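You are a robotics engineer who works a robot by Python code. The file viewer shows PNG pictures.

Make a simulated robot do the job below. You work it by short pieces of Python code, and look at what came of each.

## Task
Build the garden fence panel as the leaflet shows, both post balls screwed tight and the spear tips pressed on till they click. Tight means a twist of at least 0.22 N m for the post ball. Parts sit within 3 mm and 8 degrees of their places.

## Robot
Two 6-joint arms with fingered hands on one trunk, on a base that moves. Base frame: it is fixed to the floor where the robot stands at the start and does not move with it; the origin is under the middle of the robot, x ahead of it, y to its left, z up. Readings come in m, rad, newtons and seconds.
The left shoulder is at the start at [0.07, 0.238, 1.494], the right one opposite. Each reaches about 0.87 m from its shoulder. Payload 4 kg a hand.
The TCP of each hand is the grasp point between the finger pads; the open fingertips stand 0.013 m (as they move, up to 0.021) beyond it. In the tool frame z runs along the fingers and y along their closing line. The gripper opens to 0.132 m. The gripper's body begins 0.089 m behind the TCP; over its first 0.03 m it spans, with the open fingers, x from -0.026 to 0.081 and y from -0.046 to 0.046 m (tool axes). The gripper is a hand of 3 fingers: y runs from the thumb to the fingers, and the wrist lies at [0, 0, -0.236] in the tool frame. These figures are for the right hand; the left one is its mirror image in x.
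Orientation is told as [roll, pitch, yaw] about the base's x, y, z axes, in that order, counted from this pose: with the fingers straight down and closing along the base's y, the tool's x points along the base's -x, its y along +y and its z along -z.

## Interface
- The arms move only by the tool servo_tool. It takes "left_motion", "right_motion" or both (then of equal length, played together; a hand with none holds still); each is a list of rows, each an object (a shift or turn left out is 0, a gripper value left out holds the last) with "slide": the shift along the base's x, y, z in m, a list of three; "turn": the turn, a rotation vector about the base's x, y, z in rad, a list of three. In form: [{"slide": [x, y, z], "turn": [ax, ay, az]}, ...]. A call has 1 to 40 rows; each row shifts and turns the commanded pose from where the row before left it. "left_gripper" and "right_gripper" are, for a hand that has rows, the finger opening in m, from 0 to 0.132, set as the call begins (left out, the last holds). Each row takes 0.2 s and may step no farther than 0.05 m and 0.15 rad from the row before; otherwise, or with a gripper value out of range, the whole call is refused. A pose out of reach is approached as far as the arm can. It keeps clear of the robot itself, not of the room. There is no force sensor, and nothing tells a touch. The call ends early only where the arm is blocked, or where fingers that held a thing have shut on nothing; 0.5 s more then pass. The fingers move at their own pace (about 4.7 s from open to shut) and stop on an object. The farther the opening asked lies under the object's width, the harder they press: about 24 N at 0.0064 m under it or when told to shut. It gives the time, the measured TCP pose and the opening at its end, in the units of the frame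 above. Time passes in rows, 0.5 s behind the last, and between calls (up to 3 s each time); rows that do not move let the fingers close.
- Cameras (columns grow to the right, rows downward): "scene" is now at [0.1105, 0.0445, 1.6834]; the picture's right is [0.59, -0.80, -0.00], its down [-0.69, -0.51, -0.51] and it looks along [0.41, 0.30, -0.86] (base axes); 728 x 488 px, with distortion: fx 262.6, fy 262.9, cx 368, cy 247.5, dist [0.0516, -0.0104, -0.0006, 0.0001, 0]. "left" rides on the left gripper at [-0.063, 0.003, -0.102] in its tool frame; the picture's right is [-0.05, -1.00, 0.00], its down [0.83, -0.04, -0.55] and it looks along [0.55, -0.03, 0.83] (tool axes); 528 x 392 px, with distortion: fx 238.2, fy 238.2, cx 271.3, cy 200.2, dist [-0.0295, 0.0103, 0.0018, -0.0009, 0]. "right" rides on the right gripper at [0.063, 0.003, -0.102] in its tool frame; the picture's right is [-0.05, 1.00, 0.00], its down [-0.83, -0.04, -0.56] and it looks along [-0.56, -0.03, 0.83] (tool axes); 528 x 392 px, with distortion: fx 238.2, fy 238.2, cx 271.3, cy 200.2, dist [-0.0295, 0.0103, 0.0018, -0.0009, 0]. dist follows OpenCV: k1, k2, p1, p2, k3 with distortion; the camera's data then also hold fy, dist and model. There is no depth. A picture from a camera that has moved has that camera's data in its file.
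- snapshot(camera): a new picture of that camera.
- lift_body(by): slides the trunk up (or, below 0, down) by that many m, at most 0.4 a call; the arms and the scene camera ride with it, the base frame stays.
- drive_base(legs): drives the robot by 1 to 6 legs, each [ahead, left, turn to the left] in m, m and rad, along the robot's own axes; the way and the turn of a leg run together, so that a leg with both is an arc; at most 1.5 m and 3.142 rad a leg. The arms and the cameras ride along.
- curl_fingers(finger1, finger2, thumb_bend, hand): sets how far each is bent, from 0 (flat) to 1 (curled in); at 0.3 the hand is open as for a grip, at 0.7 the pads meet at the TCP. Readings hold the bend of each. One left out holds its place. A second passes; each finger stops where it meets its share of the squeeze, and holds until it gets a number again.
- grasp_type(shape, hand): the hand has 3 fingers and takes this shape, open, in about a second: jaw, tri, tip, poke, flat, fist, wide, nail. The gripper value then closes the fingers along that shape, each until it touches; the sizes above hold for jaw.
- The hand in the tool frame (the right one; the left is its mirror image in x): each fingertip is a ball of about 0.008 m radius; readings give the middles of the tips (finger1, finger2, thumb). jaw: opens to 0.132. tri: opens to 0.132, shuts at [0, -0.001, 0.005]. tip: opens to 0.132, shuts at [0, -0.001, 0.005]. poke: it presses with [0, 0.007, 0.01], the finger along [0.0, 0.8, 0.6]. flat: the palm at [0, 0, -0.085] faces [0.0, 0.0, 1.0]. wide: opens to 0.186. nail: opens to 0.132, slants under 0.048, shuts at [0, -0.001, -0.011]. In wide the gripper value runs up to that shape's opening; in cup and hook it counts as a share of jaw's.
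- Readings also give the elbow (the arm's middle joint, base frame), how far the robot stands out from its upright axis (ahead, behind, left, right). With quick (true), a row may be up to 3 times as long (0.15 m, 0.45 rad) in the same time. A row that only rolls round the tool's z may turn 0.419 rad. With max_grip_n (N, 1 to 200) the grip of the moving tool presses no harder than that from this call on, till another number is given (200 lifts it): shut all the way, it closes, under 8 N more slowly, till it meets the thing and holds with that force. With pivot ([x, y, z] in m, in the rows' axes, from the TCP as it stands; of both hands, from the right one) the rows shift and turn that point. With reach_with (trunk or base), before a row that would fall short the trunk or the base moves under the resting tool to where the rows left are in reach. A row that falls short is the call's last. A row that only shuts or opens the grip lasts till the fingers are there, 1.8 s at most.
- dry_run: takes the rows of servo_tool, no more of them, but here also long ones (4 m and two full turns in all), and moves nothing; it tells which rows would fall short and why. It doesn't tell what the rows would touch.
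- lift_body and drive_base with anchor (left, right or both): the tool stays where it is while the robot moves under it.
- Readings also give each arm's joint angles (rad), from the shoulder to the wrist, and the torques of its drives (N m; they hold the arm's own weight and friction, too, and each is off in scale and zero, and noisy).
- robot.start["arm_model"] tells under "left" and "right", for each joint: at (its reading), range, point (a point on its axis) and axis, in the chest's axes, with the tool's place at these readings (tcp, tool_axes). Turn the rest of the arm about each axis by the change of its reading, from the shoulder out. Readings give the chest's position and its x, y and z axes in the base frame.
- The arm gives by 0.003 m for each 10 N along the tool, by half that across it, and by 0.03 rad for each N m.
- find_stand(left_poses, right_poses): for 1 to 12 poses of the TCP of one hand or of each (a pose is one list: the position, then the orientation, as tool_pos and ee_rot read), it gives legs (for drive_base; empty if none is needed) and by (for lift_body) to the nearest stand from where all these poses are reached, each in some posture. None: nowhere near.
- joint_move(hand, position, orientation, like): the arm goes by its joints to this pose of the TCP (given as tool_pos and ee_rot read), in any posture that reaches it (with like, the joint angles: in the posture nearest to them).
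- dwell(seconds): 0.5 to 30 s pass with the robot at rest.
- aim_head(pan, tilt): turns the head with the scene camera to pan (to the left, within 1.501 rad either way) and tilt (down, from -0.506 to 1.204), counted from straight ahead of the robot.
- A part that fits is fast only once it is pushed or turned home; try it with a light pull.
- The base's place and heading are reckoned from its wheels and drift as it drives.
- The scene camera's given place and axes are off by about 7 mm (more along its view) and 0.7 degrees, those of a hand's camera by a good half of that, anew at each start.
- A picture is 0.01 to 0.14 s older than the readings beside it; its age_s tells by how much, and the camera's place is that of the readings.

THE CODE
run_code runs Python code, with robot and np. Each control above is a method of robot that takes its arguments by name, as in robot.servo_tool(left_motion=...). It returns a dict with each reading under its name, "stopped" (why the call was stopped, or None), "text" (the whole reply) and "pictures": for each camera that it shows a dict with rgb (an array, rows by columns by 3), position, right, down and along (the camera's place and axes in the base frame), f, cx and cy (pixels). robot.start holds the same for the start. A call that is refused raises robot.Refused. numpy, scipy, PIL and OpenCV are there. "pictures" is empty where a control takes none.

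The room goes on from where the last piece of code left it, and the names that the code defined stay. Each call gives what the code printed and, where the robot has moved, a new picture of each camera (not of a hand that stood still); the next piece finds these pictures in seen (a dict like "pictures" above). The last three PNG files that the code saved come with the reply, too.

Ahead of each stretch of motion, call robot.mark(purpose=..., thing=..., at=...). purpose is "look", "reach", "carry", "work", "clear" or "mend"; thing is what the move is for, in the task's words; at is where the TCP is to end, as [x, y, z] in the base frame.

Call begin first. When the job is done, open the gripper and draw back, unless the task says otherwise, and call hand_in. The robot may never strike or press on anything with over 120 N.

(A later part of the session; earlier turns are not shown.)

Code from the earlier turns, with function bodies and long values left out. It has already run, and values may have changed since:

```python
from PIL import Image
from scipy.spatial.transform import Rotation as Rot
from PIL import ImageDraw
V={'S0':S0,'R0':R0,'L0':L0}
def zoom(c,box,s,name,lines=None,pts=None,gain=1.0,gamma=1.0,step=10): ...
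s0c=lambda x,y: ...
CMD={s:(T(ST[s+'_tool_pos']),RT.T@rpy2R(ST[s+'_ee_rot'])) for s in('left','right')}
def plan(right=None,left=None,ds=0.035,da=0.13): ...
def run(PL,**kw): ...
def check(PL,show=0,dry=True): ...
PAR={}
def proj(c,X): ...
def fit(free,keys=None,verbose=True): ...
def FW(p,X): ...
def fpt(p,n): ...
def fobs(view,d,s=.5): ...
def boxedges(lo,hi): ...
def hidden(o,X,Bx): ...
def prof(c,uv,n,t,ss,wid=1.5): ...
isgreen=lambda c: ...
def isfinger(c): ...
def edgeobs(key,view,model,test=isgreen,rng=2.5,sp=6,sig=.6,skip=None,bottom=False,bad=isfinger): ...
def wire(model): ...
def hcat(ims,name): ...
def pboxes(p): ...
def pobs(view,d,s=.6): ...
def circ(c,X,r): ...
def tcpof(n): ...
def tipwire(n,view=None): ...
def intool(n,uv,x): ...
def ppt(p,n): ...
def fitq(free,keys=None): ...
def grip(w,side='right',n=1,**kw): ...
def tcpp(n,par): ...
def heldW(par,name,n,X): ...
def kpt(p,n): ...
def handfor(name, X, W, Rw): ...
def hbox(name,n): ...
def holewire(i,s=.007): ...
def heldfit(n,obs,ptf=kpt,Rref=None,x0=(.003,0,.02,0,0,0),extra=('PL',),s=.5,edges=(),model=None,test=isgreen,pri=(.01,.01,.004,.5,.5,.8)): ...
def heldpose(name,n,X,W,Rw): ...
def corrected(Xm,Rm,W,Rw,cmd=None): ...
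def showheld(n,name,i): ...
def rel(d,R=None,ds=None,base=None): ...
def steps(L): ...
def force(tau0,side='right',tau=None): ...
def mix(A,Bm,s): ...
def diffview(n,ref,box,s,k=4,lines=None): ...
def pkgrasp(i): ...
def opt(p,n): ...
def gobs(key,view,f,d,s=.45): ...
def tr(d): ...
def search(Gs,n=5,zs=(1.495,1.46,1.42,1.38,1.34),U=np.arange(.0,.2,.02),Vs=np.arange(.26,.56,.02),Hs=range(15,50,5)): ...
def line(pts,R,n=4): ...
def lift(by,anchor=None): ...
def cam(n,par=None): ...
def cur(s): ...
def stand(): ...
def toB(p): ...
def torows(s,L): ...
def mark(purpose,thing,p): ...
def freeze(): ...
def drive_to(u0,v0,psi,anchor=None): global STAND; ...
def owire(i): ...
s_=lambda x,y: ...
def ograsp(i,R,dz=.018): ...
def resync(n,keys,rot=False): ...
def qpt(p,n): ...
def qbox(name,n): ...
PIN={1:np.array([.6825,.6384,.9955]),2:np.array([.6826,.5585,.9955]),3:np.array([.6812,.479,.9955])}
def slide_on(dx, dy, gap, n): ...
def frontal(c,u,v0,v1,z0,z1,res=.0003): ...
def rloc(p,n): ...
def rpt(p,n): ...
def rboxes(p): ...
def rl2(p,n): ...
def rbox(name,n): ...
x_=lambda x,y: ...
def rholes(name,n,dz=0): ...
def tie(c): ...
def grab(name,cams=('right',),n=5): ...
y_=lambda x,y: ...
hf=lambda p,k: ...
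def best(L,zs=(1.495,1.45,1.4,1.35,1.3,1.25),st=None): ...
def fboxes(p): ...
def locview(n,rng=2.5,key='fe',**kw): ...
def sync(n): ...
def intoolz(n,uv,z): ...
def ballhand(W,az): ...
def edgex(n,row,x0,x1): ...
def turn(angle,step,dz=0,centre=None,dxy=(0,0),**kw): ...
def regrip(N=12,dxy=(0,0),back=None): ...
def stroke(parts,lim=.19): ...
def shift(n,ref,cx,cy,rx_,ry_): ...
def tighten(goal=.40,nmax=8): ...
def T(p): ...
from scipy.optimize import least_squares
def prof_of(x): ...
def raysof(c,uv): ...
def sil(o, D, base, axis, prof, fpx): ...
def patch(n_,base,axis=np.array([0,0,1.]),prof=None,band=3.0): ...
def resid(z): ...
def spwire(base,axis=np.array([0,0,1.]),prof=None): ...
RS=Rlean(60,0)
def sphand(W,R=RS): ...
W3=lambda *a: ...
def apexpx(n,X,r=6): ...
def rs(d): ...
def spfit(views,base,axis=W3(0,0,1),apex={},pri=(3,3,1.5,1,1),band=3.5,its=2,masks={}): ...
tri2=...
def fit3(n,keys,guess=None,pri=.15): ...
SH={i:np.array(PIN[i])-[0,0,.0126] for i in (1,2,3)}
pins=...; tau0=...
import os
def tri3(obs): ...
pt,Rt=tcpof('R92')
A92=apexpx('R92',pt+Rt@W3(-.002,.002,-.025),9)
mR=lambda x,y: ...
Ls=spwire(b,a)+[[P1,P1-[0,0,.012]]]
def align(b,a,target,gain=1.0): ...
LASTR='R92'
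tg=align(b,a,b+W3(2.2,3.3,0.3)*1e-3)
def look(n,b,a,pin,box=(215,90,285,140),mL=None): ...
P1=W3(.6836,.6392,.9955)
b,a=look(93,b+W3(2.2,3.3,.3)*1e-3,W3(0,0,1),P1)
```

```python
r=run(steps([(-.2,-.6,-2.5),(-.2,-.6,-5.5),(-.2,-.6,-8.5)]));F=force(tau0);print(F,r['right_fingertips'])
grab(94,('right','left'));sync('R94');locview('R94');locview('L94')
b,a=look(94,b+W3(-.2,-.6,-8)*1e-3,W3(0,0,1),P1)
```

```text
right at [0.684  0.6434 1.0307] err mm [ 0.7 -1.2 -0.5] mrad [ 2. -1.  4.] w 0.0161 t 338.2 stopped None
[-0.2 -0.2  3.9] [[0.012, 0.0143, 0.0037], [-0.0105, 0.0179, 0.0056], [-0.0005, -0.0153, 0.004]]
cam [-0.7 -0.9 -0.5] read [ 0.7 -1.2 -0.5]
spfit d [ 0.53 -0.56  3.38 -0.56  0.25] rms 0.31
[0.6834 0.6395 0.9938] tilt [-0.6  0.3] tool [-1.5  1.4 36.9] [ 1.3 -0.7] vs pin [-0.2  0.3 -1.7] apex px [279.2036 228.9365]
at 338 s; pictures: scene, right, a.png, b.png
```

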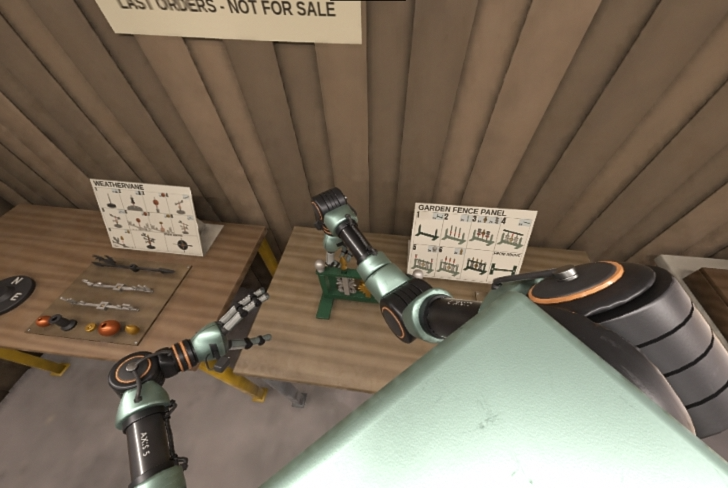

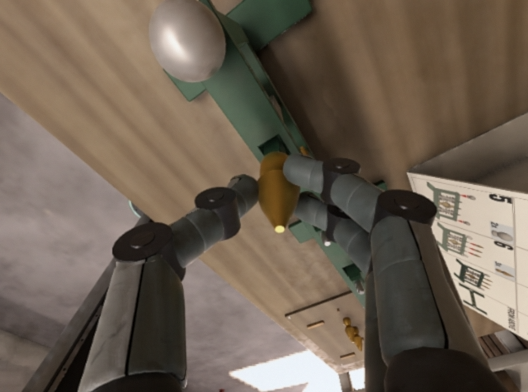

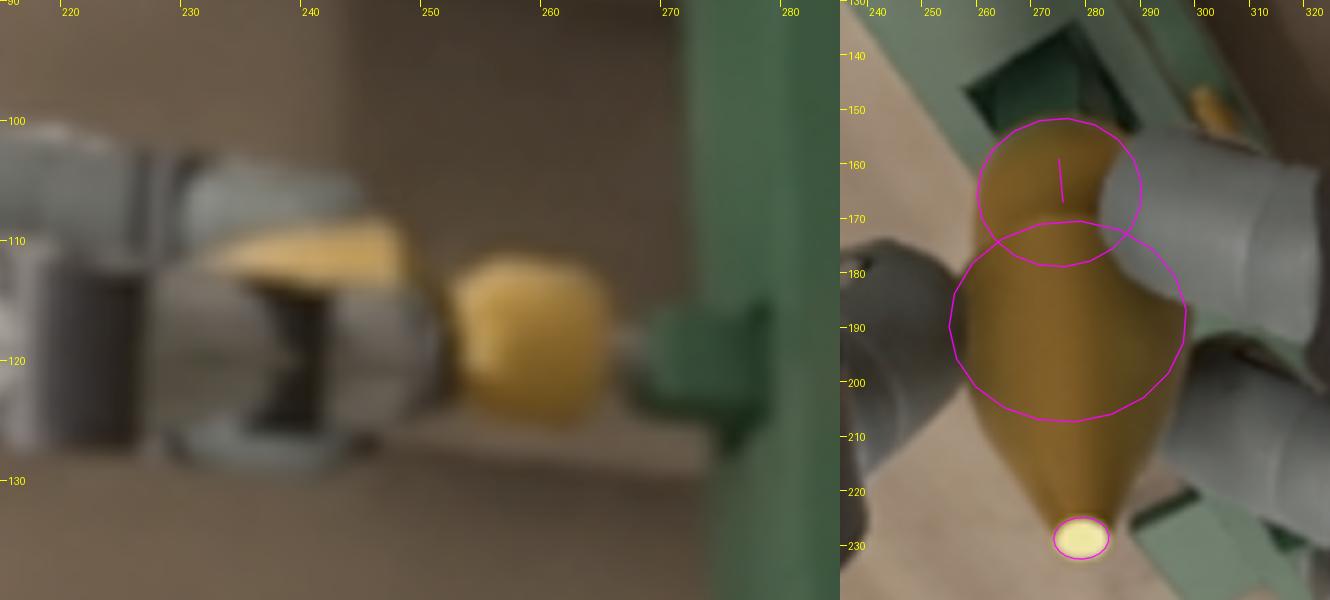

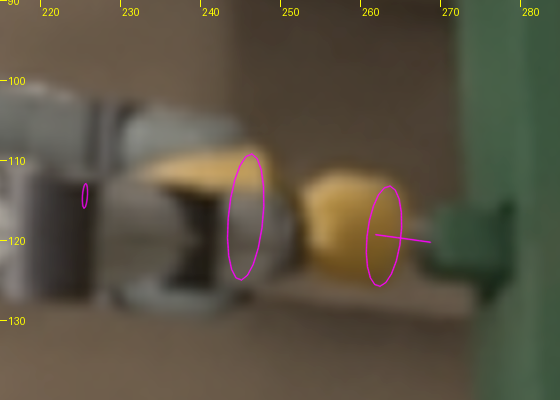

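```python
mark('work','spear tip',CMD['right'][0]-[0,0,.01])
r=run(steps([(0,0,-2),(0,0,-4)]),right_gripper=0.0,max_grip_n=16);F=force(tau0);print(F,r['right_fingertips'])
grab(95,('right','left'));sync('R95');locview('R95');locview('L95')
print(shift('L94','L93',255,118.5,7,8),shift('L95','L94',259,118.5,7,8))
b,a=look(95,b+W3(0,0,-2)*1e-3,W3(0,0,1),P1)
```

```text
right at [0.6845 0.643  1.0281] err mm [ 1.2 -1.6  0.9] mrad [ 3. -1.  4.] w 0.016 t 339.0 stopped None
[-0.3 -0.1  5.7] [[0.0115, 0.0129, 0.0035], [-0.0126, 0.0164, 0.0041], [-0.0002, -0.0143, 0.0037]]
cam [0.5 1.  1.3] read [ 1.2 -1.6  0.9]
[4.1735 0.0539] [1.3004 0.5011]
spfit d [ 0.5   0.47 -1.08  0.02  0.44] rms 0.28
[0.6839 0.6399 0.9907] tilt [0.  0.4] tool [-2.6  1.5 37.8] [ 0.9 -1.1] vs pin [ 0.3  0.7 -4.8] apex px [280.2764 228.7862]
at 339 s; pictures: scene, right, a.png, b.png
```

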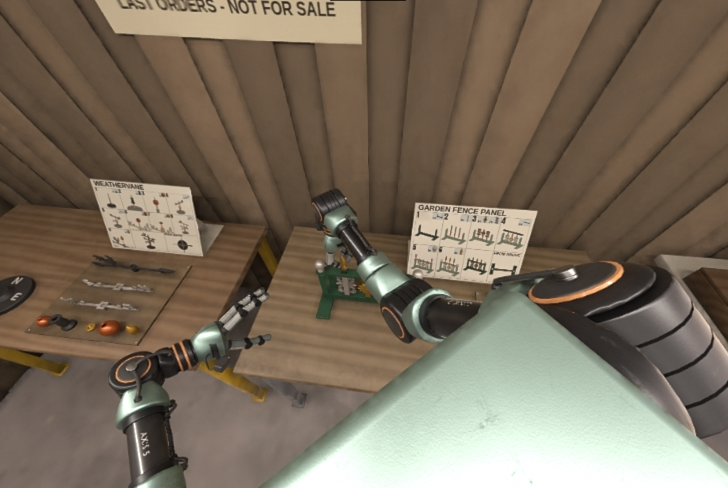

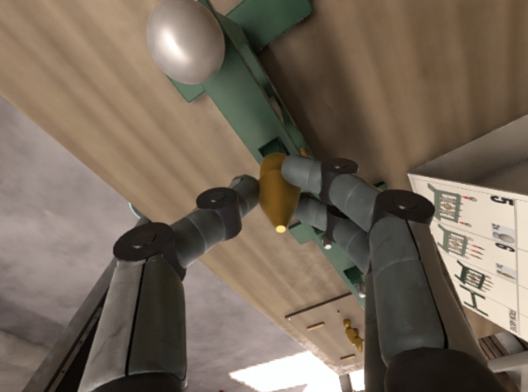

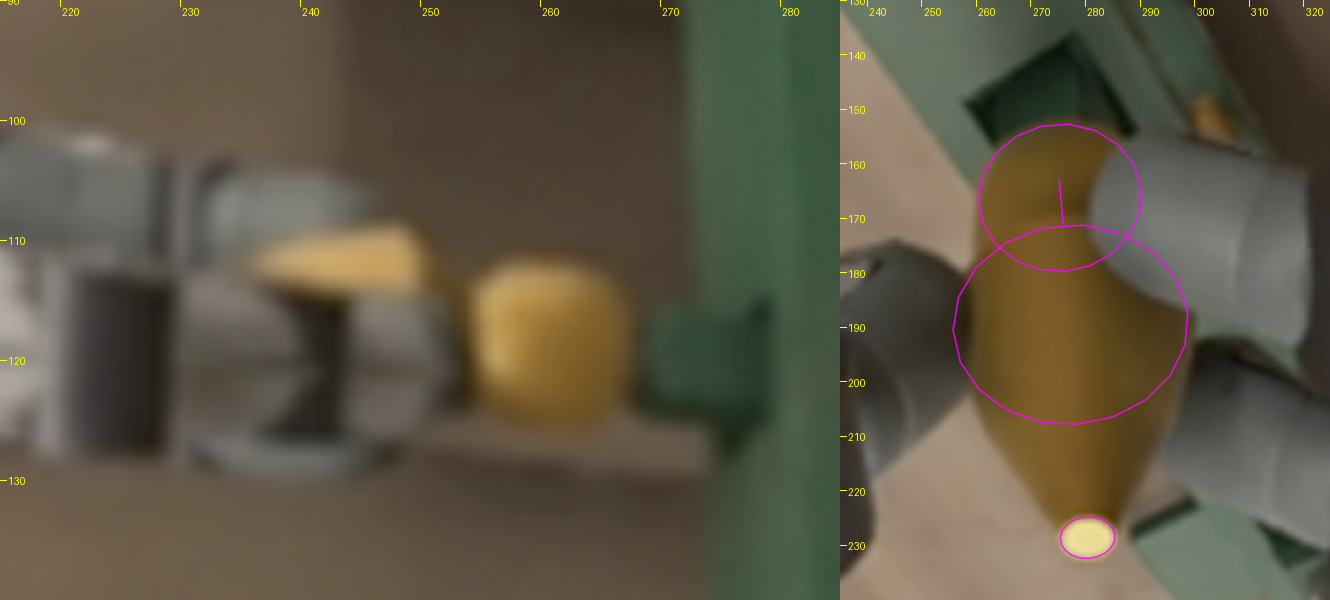

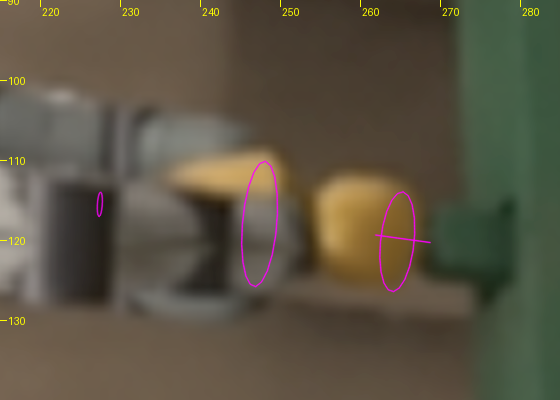

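```python
r=run(steps([(0,0,-2.5),(0,0,-5.5),(0,0,-8)]));F=force(tau0);print(F,r['right_fingertips'])
grab(96,('right','left'));sync('R96');locview('R96');locview('L96')
s_=shift('L96','L95',260.5,119,7,8);print(s_)
b,a=look(96,b+W3(0,0,-s_[0]*1.6)*1e-3,W3(0,0,1),P1)
```

```text
right at [0.6836 0.6438 1.0226] err mm [ 0.3 -0.8  3.4] mrad [ 2. -3.  4.] w 0.0162 t 339.9 stopped None
[ 0.1 -0.2  8.9] [[0.0115, 0.0129, 0.0035], [-0.0126, 0.0164, 0.0041], [0.0006, -0.0142, 0.0029]]
cam [1.1 0.4 3.3] read [ 0.3 -0.8  3.4]
[3.2621 0.3719]
spfit d [ 0.76 -0.05 -0.15  0.42  0.41] rms 0.3
[0.6846 0.6399 0.9854] tilt [0.4 0.4] tool [-2.6  1.3 37.2] [ 0.5 -1.6] vs pin [  1.    0.7 -10.1] apex px [280.9738 228.8205]
at 340 s; pictures: scene, right, a.png, b.png
```

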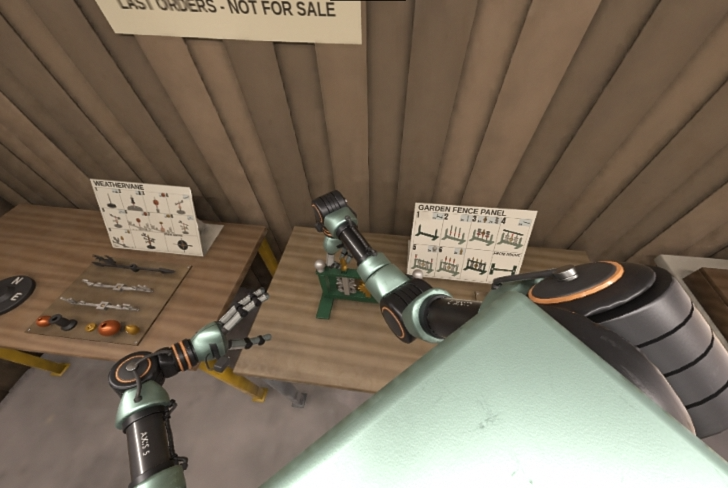

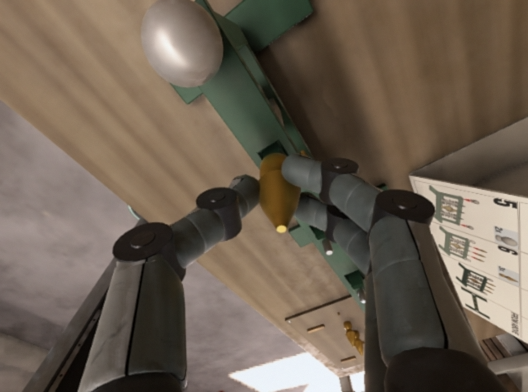

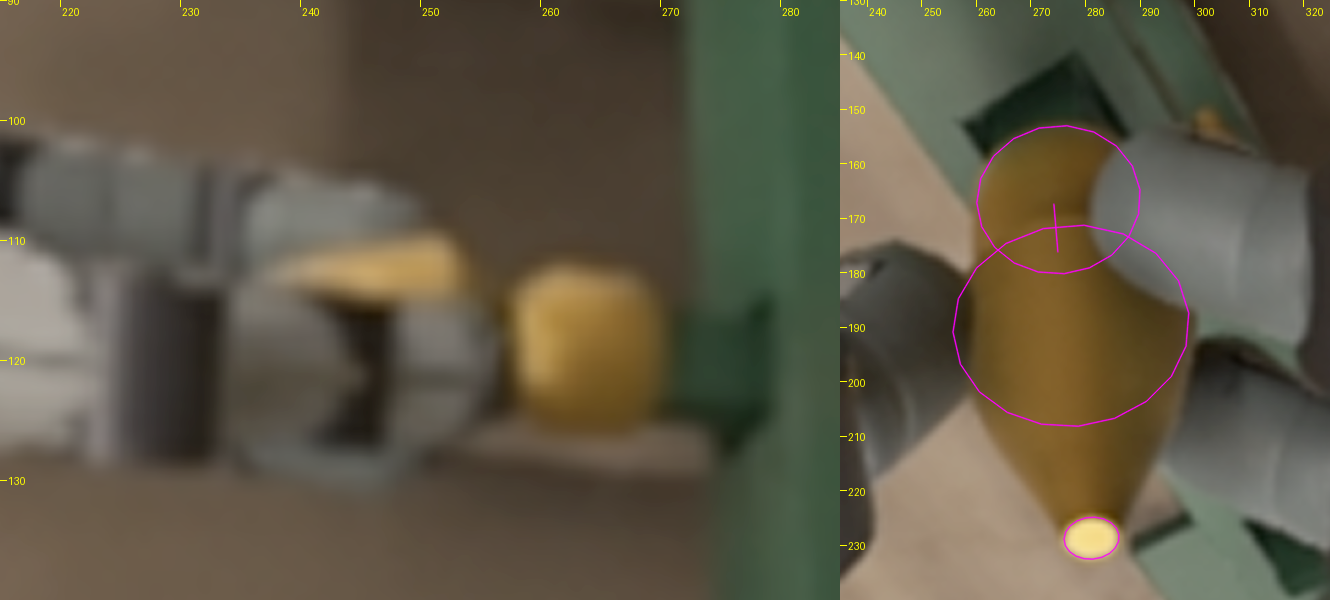

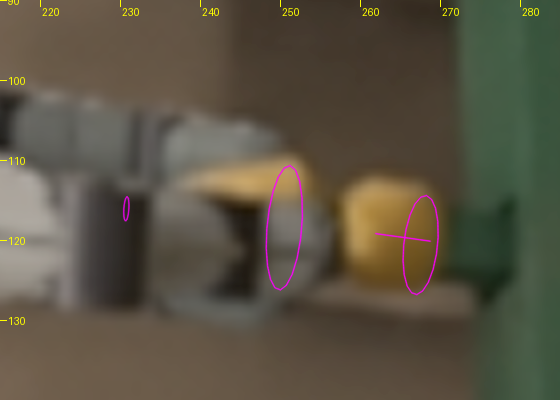

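```python
r=run(steps([(0,0,-2.5),(0,0,-5)]));F=force(tau0);print(F,r['right_fingertips']);print(r['text'][:200])
grab(97,('right','left'));sync('R97');locview('R97');locview('L97')
s_=shift('L97','L96',263.5,119.5,7,8);print(s_)
b,a=look(97,b+W3(0,0,-s_[0]*1.6)*1e-3,W3(0,0,1),P1)
```

```text
right at [0.6851 0.6448 1.0212] err mm [1.8 0.2 7. ] mrad [  5. -10.   5.] w 0.0172 t 340.8 stopped None
[-0.9 -1.3 17.6] [[0.0115, 0.0129, 0.0035], [-0.0126, 0.0164, 0.0041], [0.0006, -0.0142, 0.0029]]
t: 340.8
left_tool_pos: [0.2164, 0.8865, 1.0864]
left_ee_rot: [1.237, -0.166, -1.977]
left_width: 0.1319
left_shape: jaw
left_bend: [0.3, 0.3, 0.3]
left_fingertips: [[-0.012, 0.0738, 0.0052], [0.0119,
cam [2.  1.8 6.6] read [1.8 0.2 7. ]
[0.3458 1.2888]
spfit d [ 0.87  0.94 -0.89  0.4   0.26] rms 0.27
[0.6855 0.6408 0.9839] tilt [0.4 0.3] tool [-2.9  1.3 36.9] [ 0.5 -1.8] vs pin [  1.9   1.6 -11.6] apex px [281.5601 229.6385]
at 341 s; pictures: scene, a.png, b.png
```

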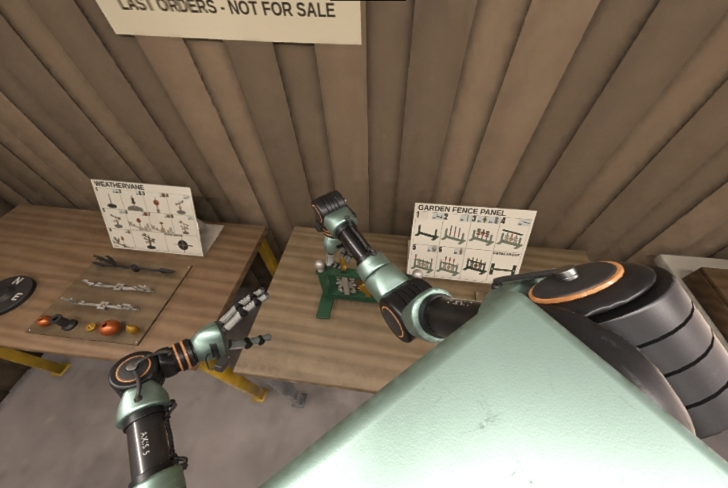

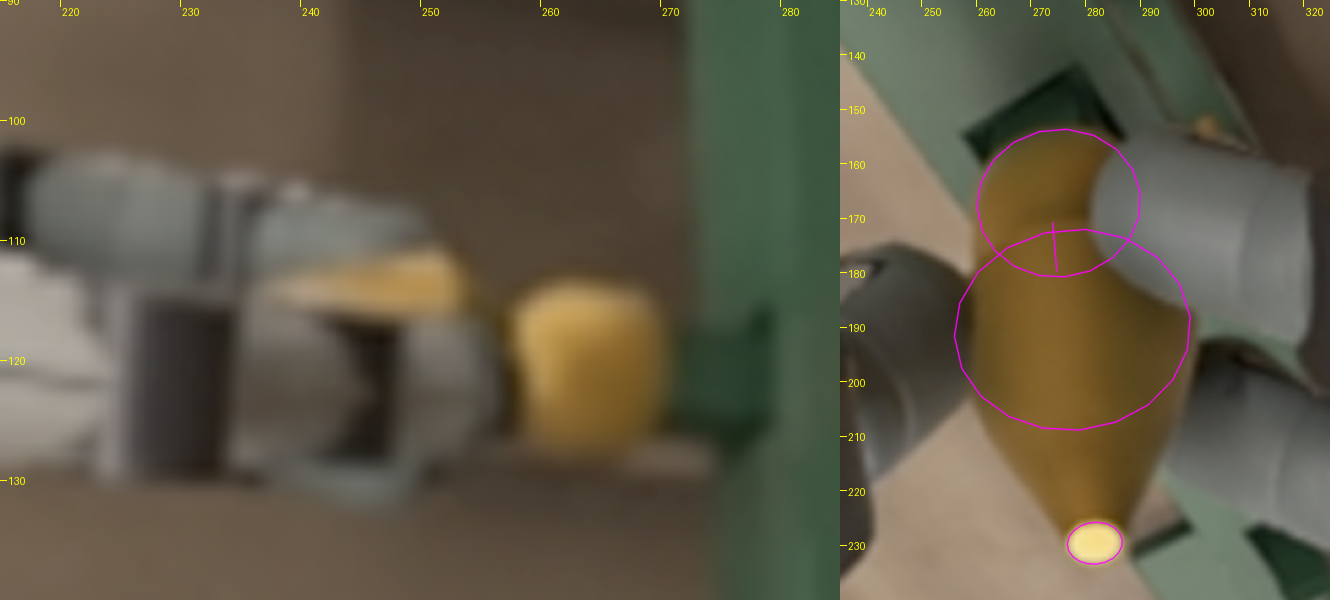

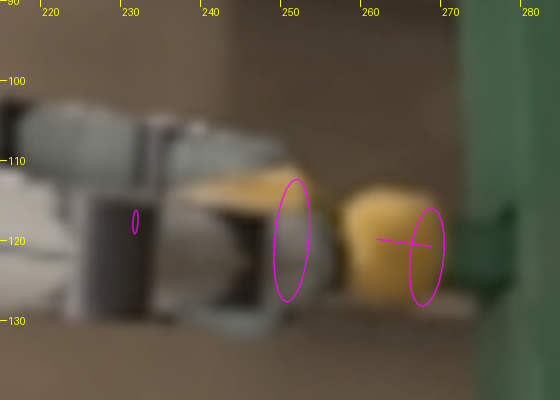

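```python
r=run(steps([(-1,-1,-2),(-1.8,-1.8,-4),(-2.4,-2.4,-6)]),right_gripper=0.0,max_grip_n=22);F=force(tau0);print(F,r['right_fingertips'])
grab(98,('right','left'));sync('R98');locview('R98');locview('L98')
s_=shift('L98','L97',264,121,7,8);print(s_)
b,a=look(98,b+W3(0,0,-s_[0]*1.6)*1e-3,W3(0,0,1),P1)
```

```text
right at [0.6836 0.6445 1.0208] err mm [ 2.7  2.3 12.6] mrad [  9. -16.   3.] w 0.0169 t 341.5 stopped None
[-0.6 -0.6 27.6] [[0.0114, 0.013, 0.004], [-0.0126, 0.0164, 0.0041], [0.0006, -0.0142, 0.0029]]
cam [ 2.9  1.9 12.8] read [ 2.7  2.3 12.6]
[ 0.3253 -0.1033]
spfit d [-1.09 -0.78  1.54 -0.04 -0.67] rms 0.39
[0.6844 0.64   0.9849] tilt [-0.  -0.7] tool [-2.3  1.2 36.2] [ 1.2 -2.1] vs pin [  0.8   0.8 -10.6] apex px [282.2571 230.7638]
at 342 s; pictures: scene, a.png, b.png
```

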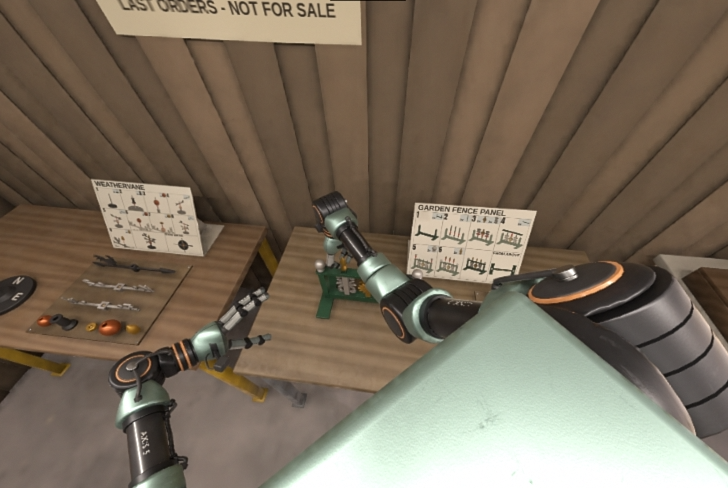

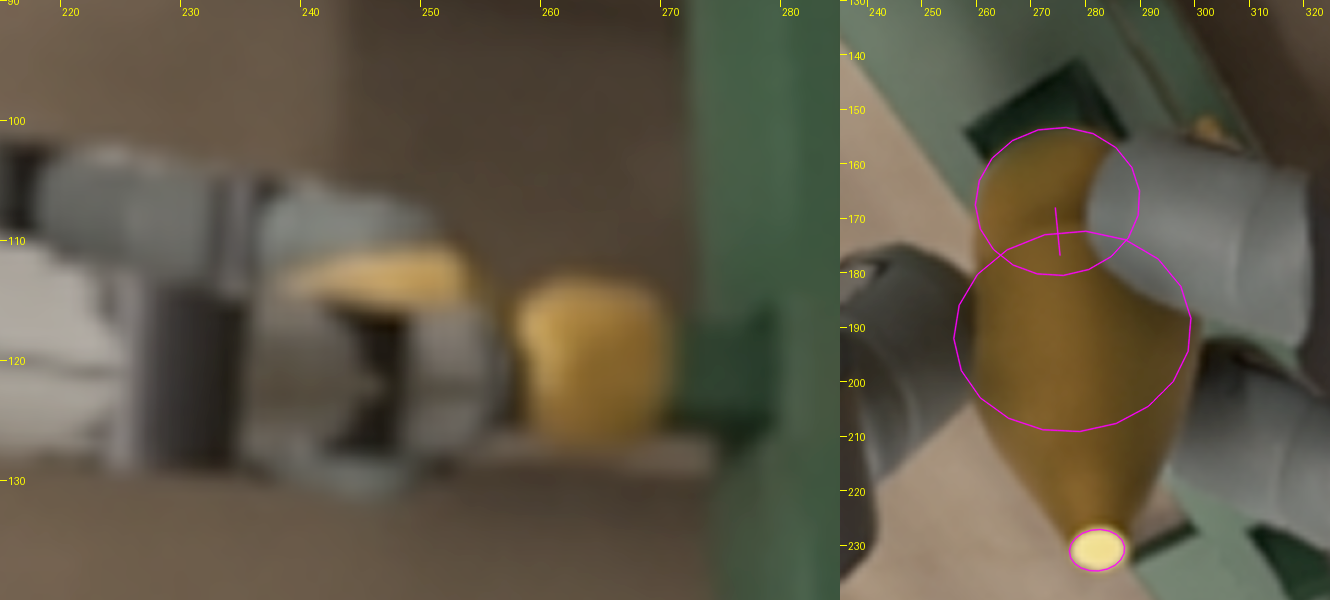

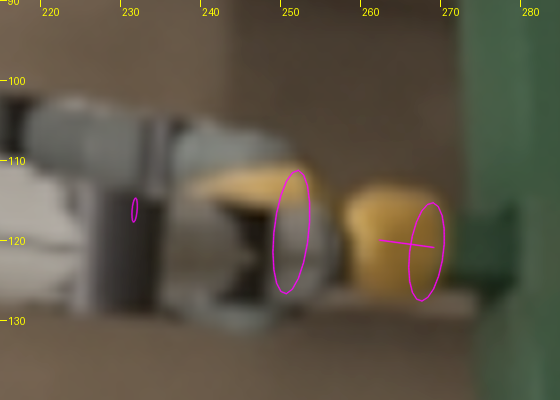

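```python
r=run(steps([(1,1,7),(2,2,14),(2.2,2.2,17.5),(2.2,2.2,20)]));F=force(tau0);print(F,r['right_fingertips'])
grab(99,('right','left'));sync('R99');locview('R99');locview('L99')
s_=shift('L99','L98',264.3,121,7,8);print(s_,shift('L99','L98',280,160,12,20))
b,a=look(99,b+W3(0,0,-s_[0]*1.6)*1e-3,W3(0,0,1),P1)
hcat([zoom(V[n_],(245,100,365,150),7,None,gamma=.7) for n_ in ['L98','L99']],'b.png')
```

```text
right at [0.6847 0.6427 1.0249] err mm [ 1.6 -1.6 -3.3] mrad [ 1. -3.  2.] w 0.0143 t 342.8 stopped None
[-0.3  0.3 -1.2] [[0.012, 0.0127, 0.0039], [-0.0114, 0.0174, 0.0052], [0.0, -0.0144, 0.004]]
cam [ 2.4  0.1 -2.5] read [ 1.6 -1.6 -3.3]
[-2.0902 -1.5578] [-0.0497 -0.3865]
spfit d [ 0.95 -0.85 -1.51  0.63 -0.91] rms 0.3
[0.6854 0.6392 0.9868] tilt [ 0.6 -0.9] tool [-2.4  1.4 39. ] [ 1.9 -2.3] vs pin [ 1.8 -0.  -8.7] apex px [282.7467 228.2983]
at 343 s; pictures: scene, right, a.png, b.png
```

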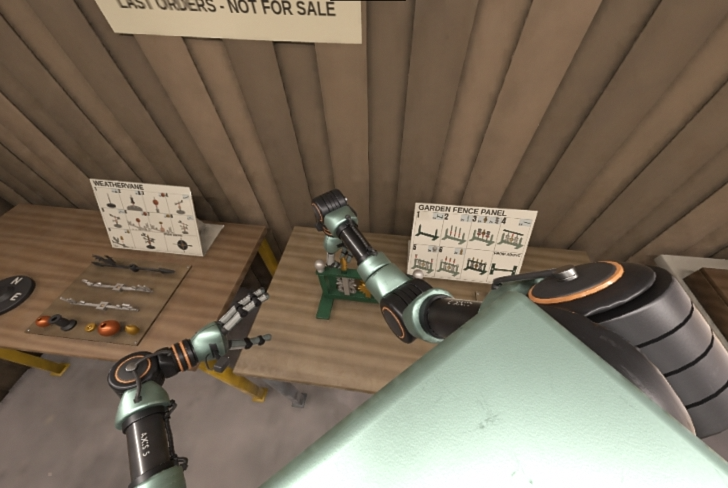

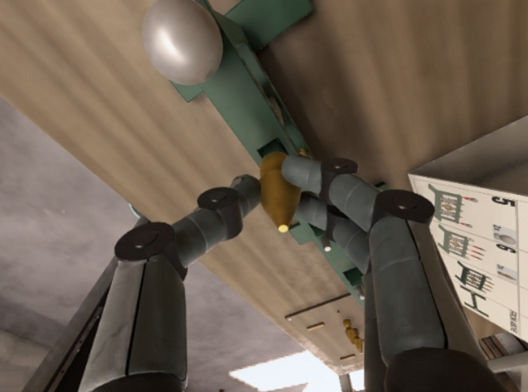

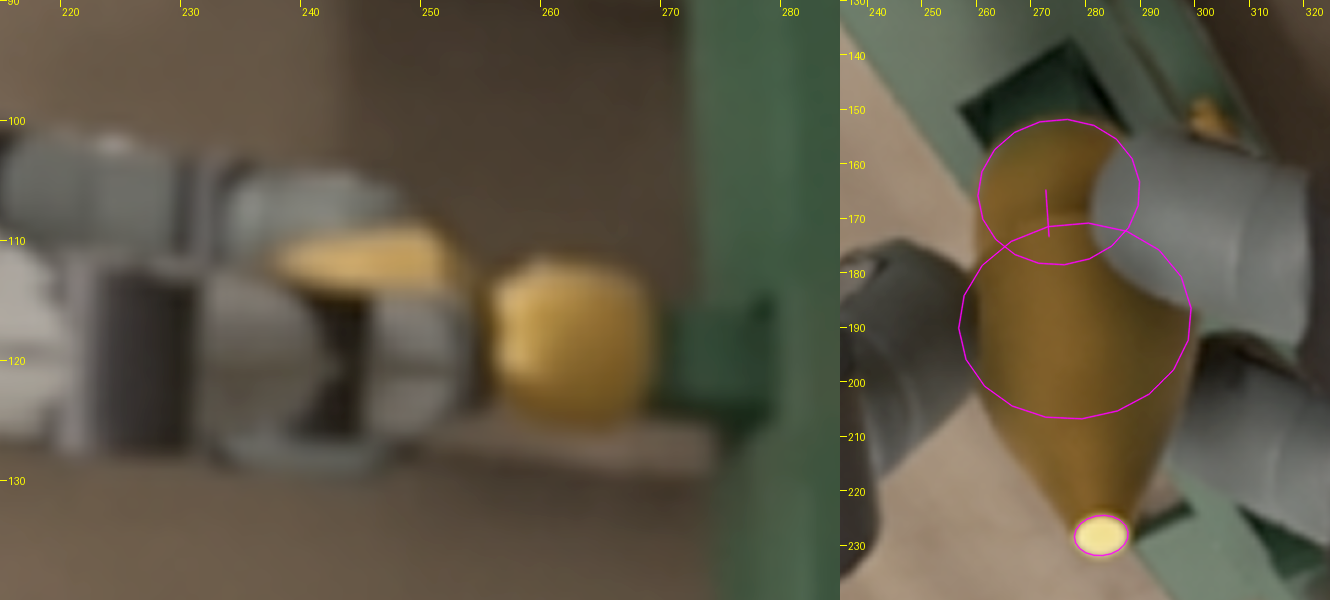

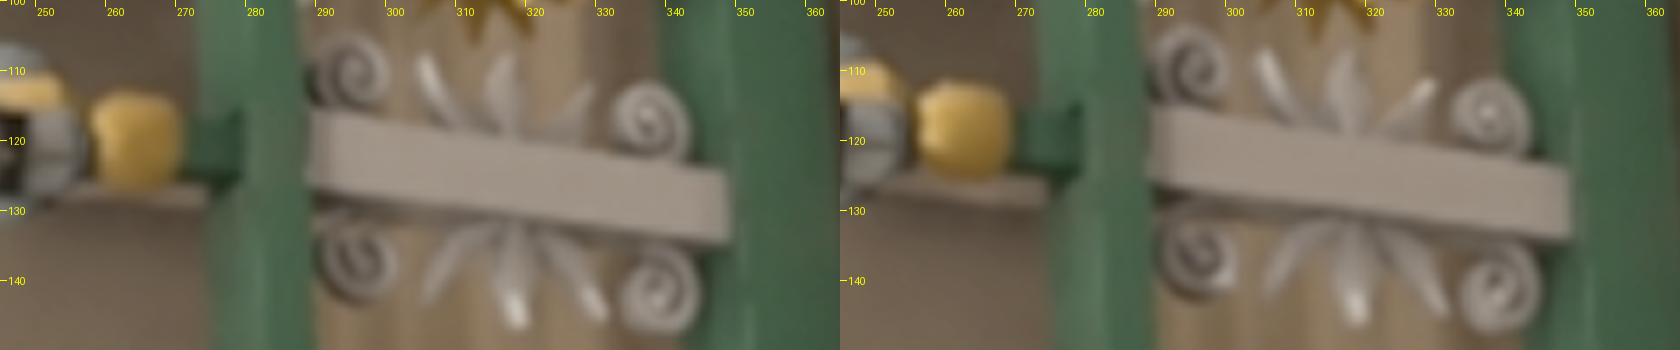

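```python
grab(100,('left',),n=20)
hcat([zoom(V[n_],(258,108,284,132),15,None,gamma=.6,gain=1.6,step=2) for n_ in ['L86','L95','L96','L100']],'a.png')
hcat([zoom(V[n_],(250,130,300,180),8,None,gamma=.6,gain=1.6,step=5) for n_ in ['R94','R95','R96','R99']],'b.png')
print(PAR.get('PL'))
```

```text
[0.1858 0.0058]
at 343 s; pictures: a.png, b.png
```

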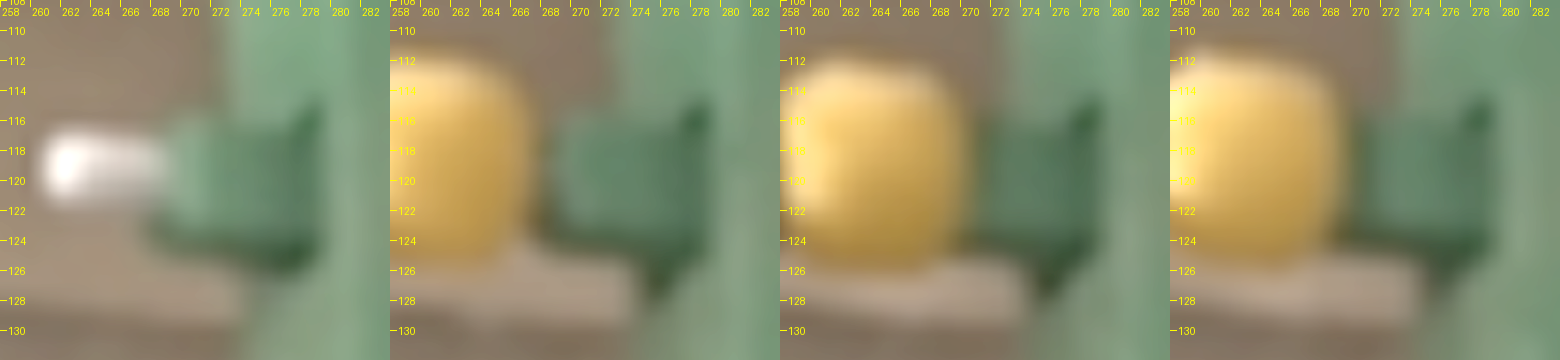

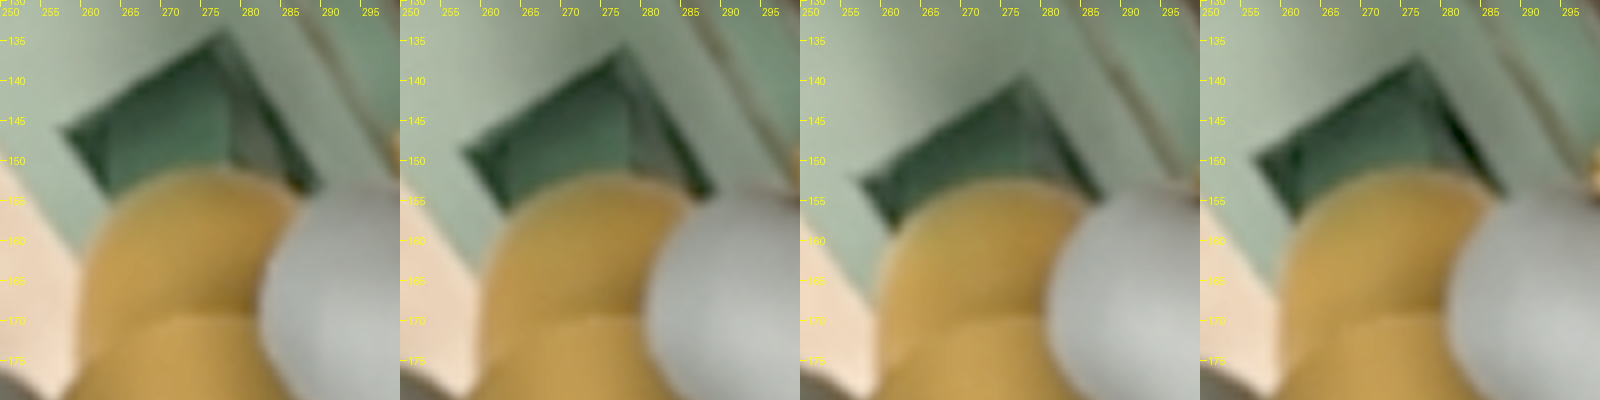

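```python
r=run(steps([(0,0,2),(0,0,4.5)]));F=force(tau0);print(F,r['right_fingertips'])
grab(101,('right','left'),n=10);sync('R101')
s_=shift('L101','L100',262.3,119,7,8);print(s_)
hcat([zoom(V[n_],(254,108,284,132),13,None,gamma=.6,gain=1.6,step=2) for n_ in ['L94','L95','L100','L101']],'a.png')
hcat([zoom(V[n_],(245,100,365,150),7,None,gamma=.7) for n_ in ['L100','L101']],'b.png')
```

```text
right at [0.685  0.6436 1.0292] err mm [ 1.9 -0.8 -3.5] mrad [ 1. -3.  2.] w 0.0143 t 343.7 stopped None
[ 0.4 -0.1 -2. ] [[0.012, 0.0127, 0.0039], [-0.0114, 0.0174, 0.0052], [0.0, -0.0144, 0.004]]
cam [ 1.9 -0.1 -2. ] read [ 1.9 -0.8 -3.5]
[-2.8197 -0.1483]
at 344 s; pictures: scene, right, a.png, b.png
```

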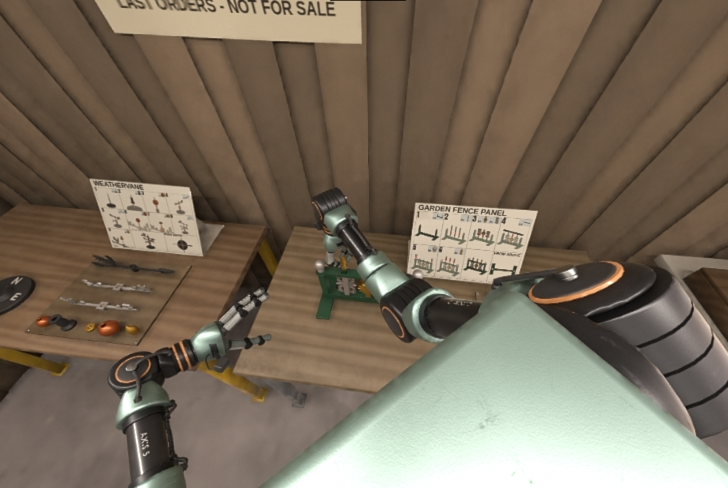

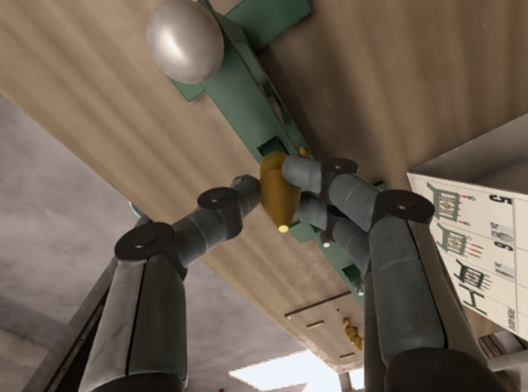

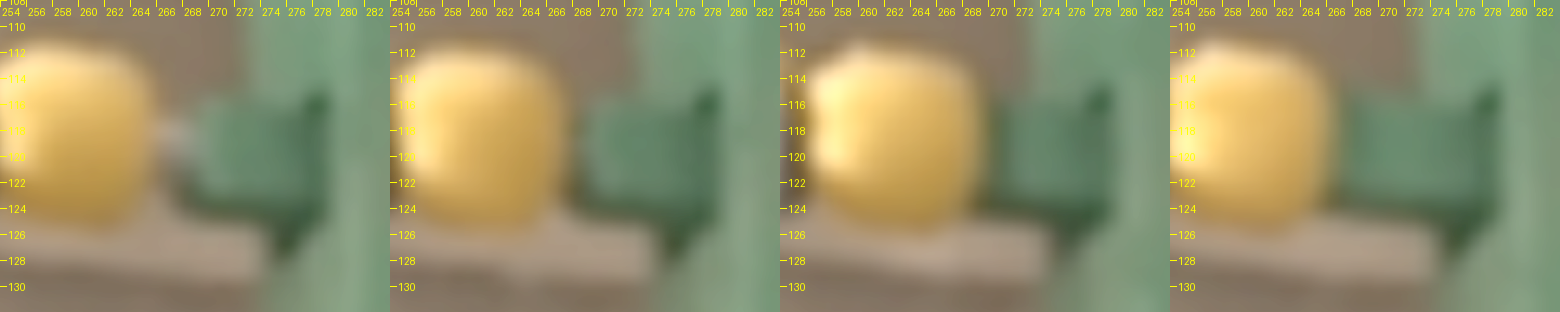

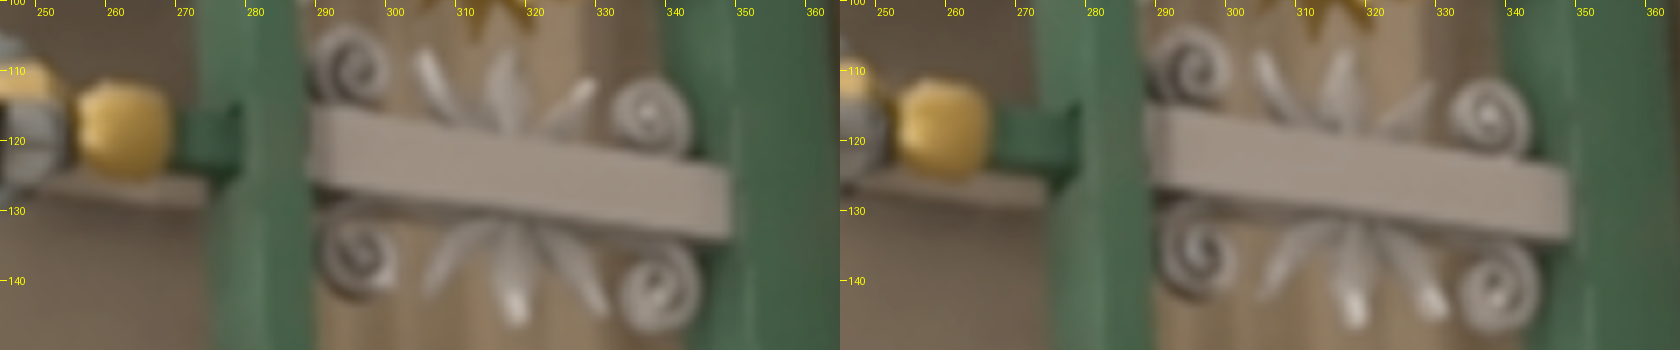

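```python
print(CMD['right'][0])
r=run(steps([(-.3,0,-4.5),(-.6,0,-9),(-1.6,-1.3,-15),(-2.7,-2.7,-21),(-3.7,-4,-26.5),(-4.5,-5,-30.5)]));F=force(tau0);print(F,r['right_fingertips'])
grab(102,('right','left'),n=10);sync('R102')
for n_ in ['L96','L97','L102']:
    print(n_,'collar',shift(n_,'L98',264.3,121,7,8),'frame',shift(n_,'L98',280,160,12,20))
hcat([zoom(V[n_],(244,104,284,134),10,None,gamma=.8,step=2) for n_ in ['L96','L97','L98','L102']],'a.png')
```

```text
[0.6831 0.6444 1.0327]
right at [0.6827 0.6437 1.0201] err mm [ 4.1  4.3 17.9] mrad [ 12. -22.   4.] w 0.0189 t 345.3 stopped None
[ 0.3  0.5 34.2] [[0.0122, 0.0136, 0.0028], [-0.0123, 0.0187, 0.0049], [0.0006, -0.0137, 0.0025]]
cam [ 3.1  4.8 18.3] read [ 4.1  4.3 17.9]
L96 collar [-0.6942 -1.2059] frame [-0.1686 -0.3035]
L97 collar [-0.3063  0.1129] frame [-0.0797  0.0431]
L102 collar [ 0.2237 -1.1204] frame [-0.0527 -0.1017]
at 345 s; pictures: scene, right, left, a.png
```

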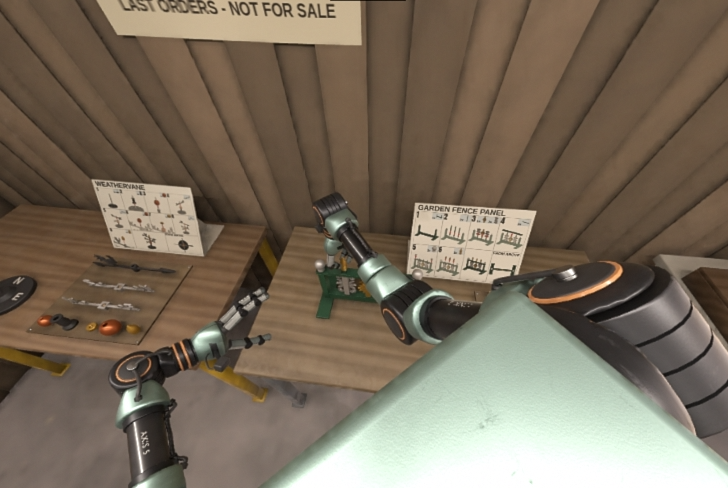

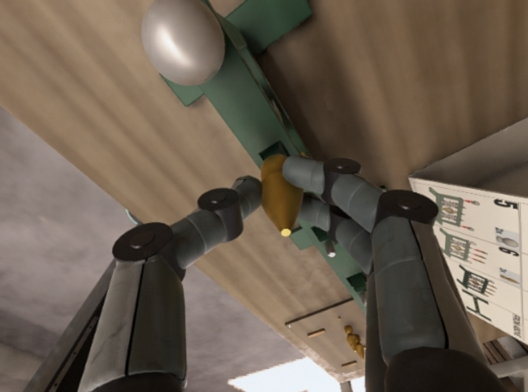

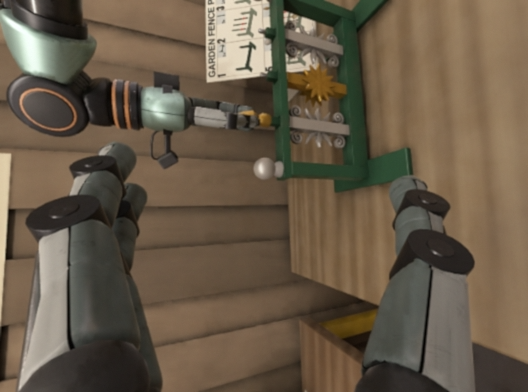

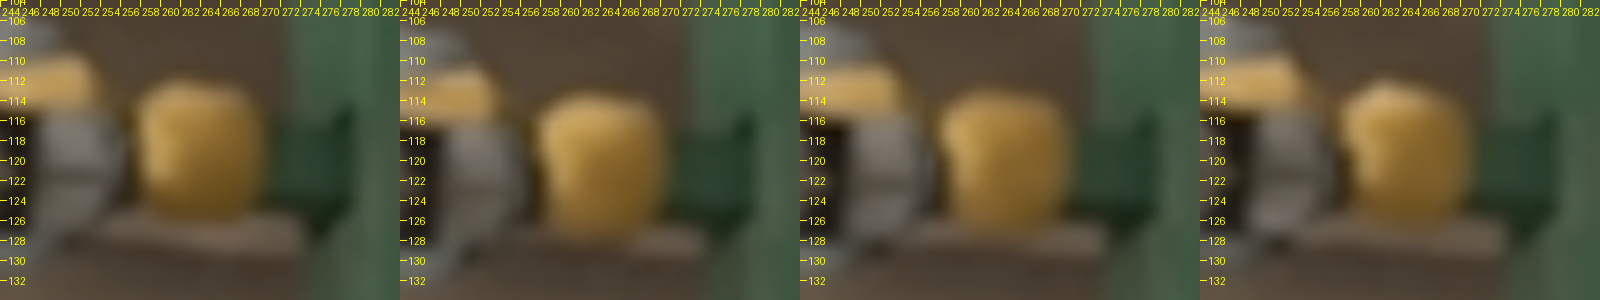

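```python
mark('clear','spear tip',W3(.655,.595,1.05))
r=run(steps([(1.3,1.7,7),(2.7,3.4,14),(3.8,4.8,20.5)]));print(force(tau0))
grip(0.048)
def togr(k):
    g=W3(PAR[k][0]-.001,PAR[k][1]+.0006,.8275);p,R=CMD['right'];ex=RS[:,0]
    w=[(p+[0,0,.012]-ex*.005,R,.015),(p+[0,0,.024]-ex*.05,RS,.03)]
    if p[1]>.6: w+=[(W3(.595,.47,1.025),RS)]
    elif p[1]>.5: w+=[(W3(.60,.44,1.025),RS)]
    w+=[(W3(.575,.33,.97),RS),(W3(.565,.21,.897),RS),(g+[.006,.02,.046],RS),(g+[0,0,.026],RS,.02),(g,RS,.015)]
    return g,plan(right=w,ds=.04)
grab(103,('right','left'),n=10)
g2,PL=togr('SP2');print(check(PL))
hcat([zoom(V['L103'],(205,90,295,150),10,None,gamma=.8),zoom(V['R103'],(215,130,345,250),5,None,gamma=.8)],'a.png')
```

```text
right at [0.6834 0.6446 1.0222] err mm [ 1.   0.4 -0.5] mrad [ 1. -5.  3.] w 0.0178 t 346.4 stopped None
[ 0.3 -0.4  1.6]
right at [0.682  0.6432 1.0204] err mm [-0.3 -1.  -2.3] mrad [-0.  1.  4.] w 0.0485 t 347.6 stopped None
[[0.012, 0.0314, 0.0052], [-0.012, 0.0328, 0.0046], [-0.0008, -0.0334, 0.0038]]
right 22 rows; margins [0.16 0.21 0.21 0.49 1.52 0.06 1.42] min|j6| 0.53 step 0.18 end [-0.79  0.89  0.    1.19  1.31 -0.6   0.7 ]
True
at 348 s; pictures: scene, right, left, a.png
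```

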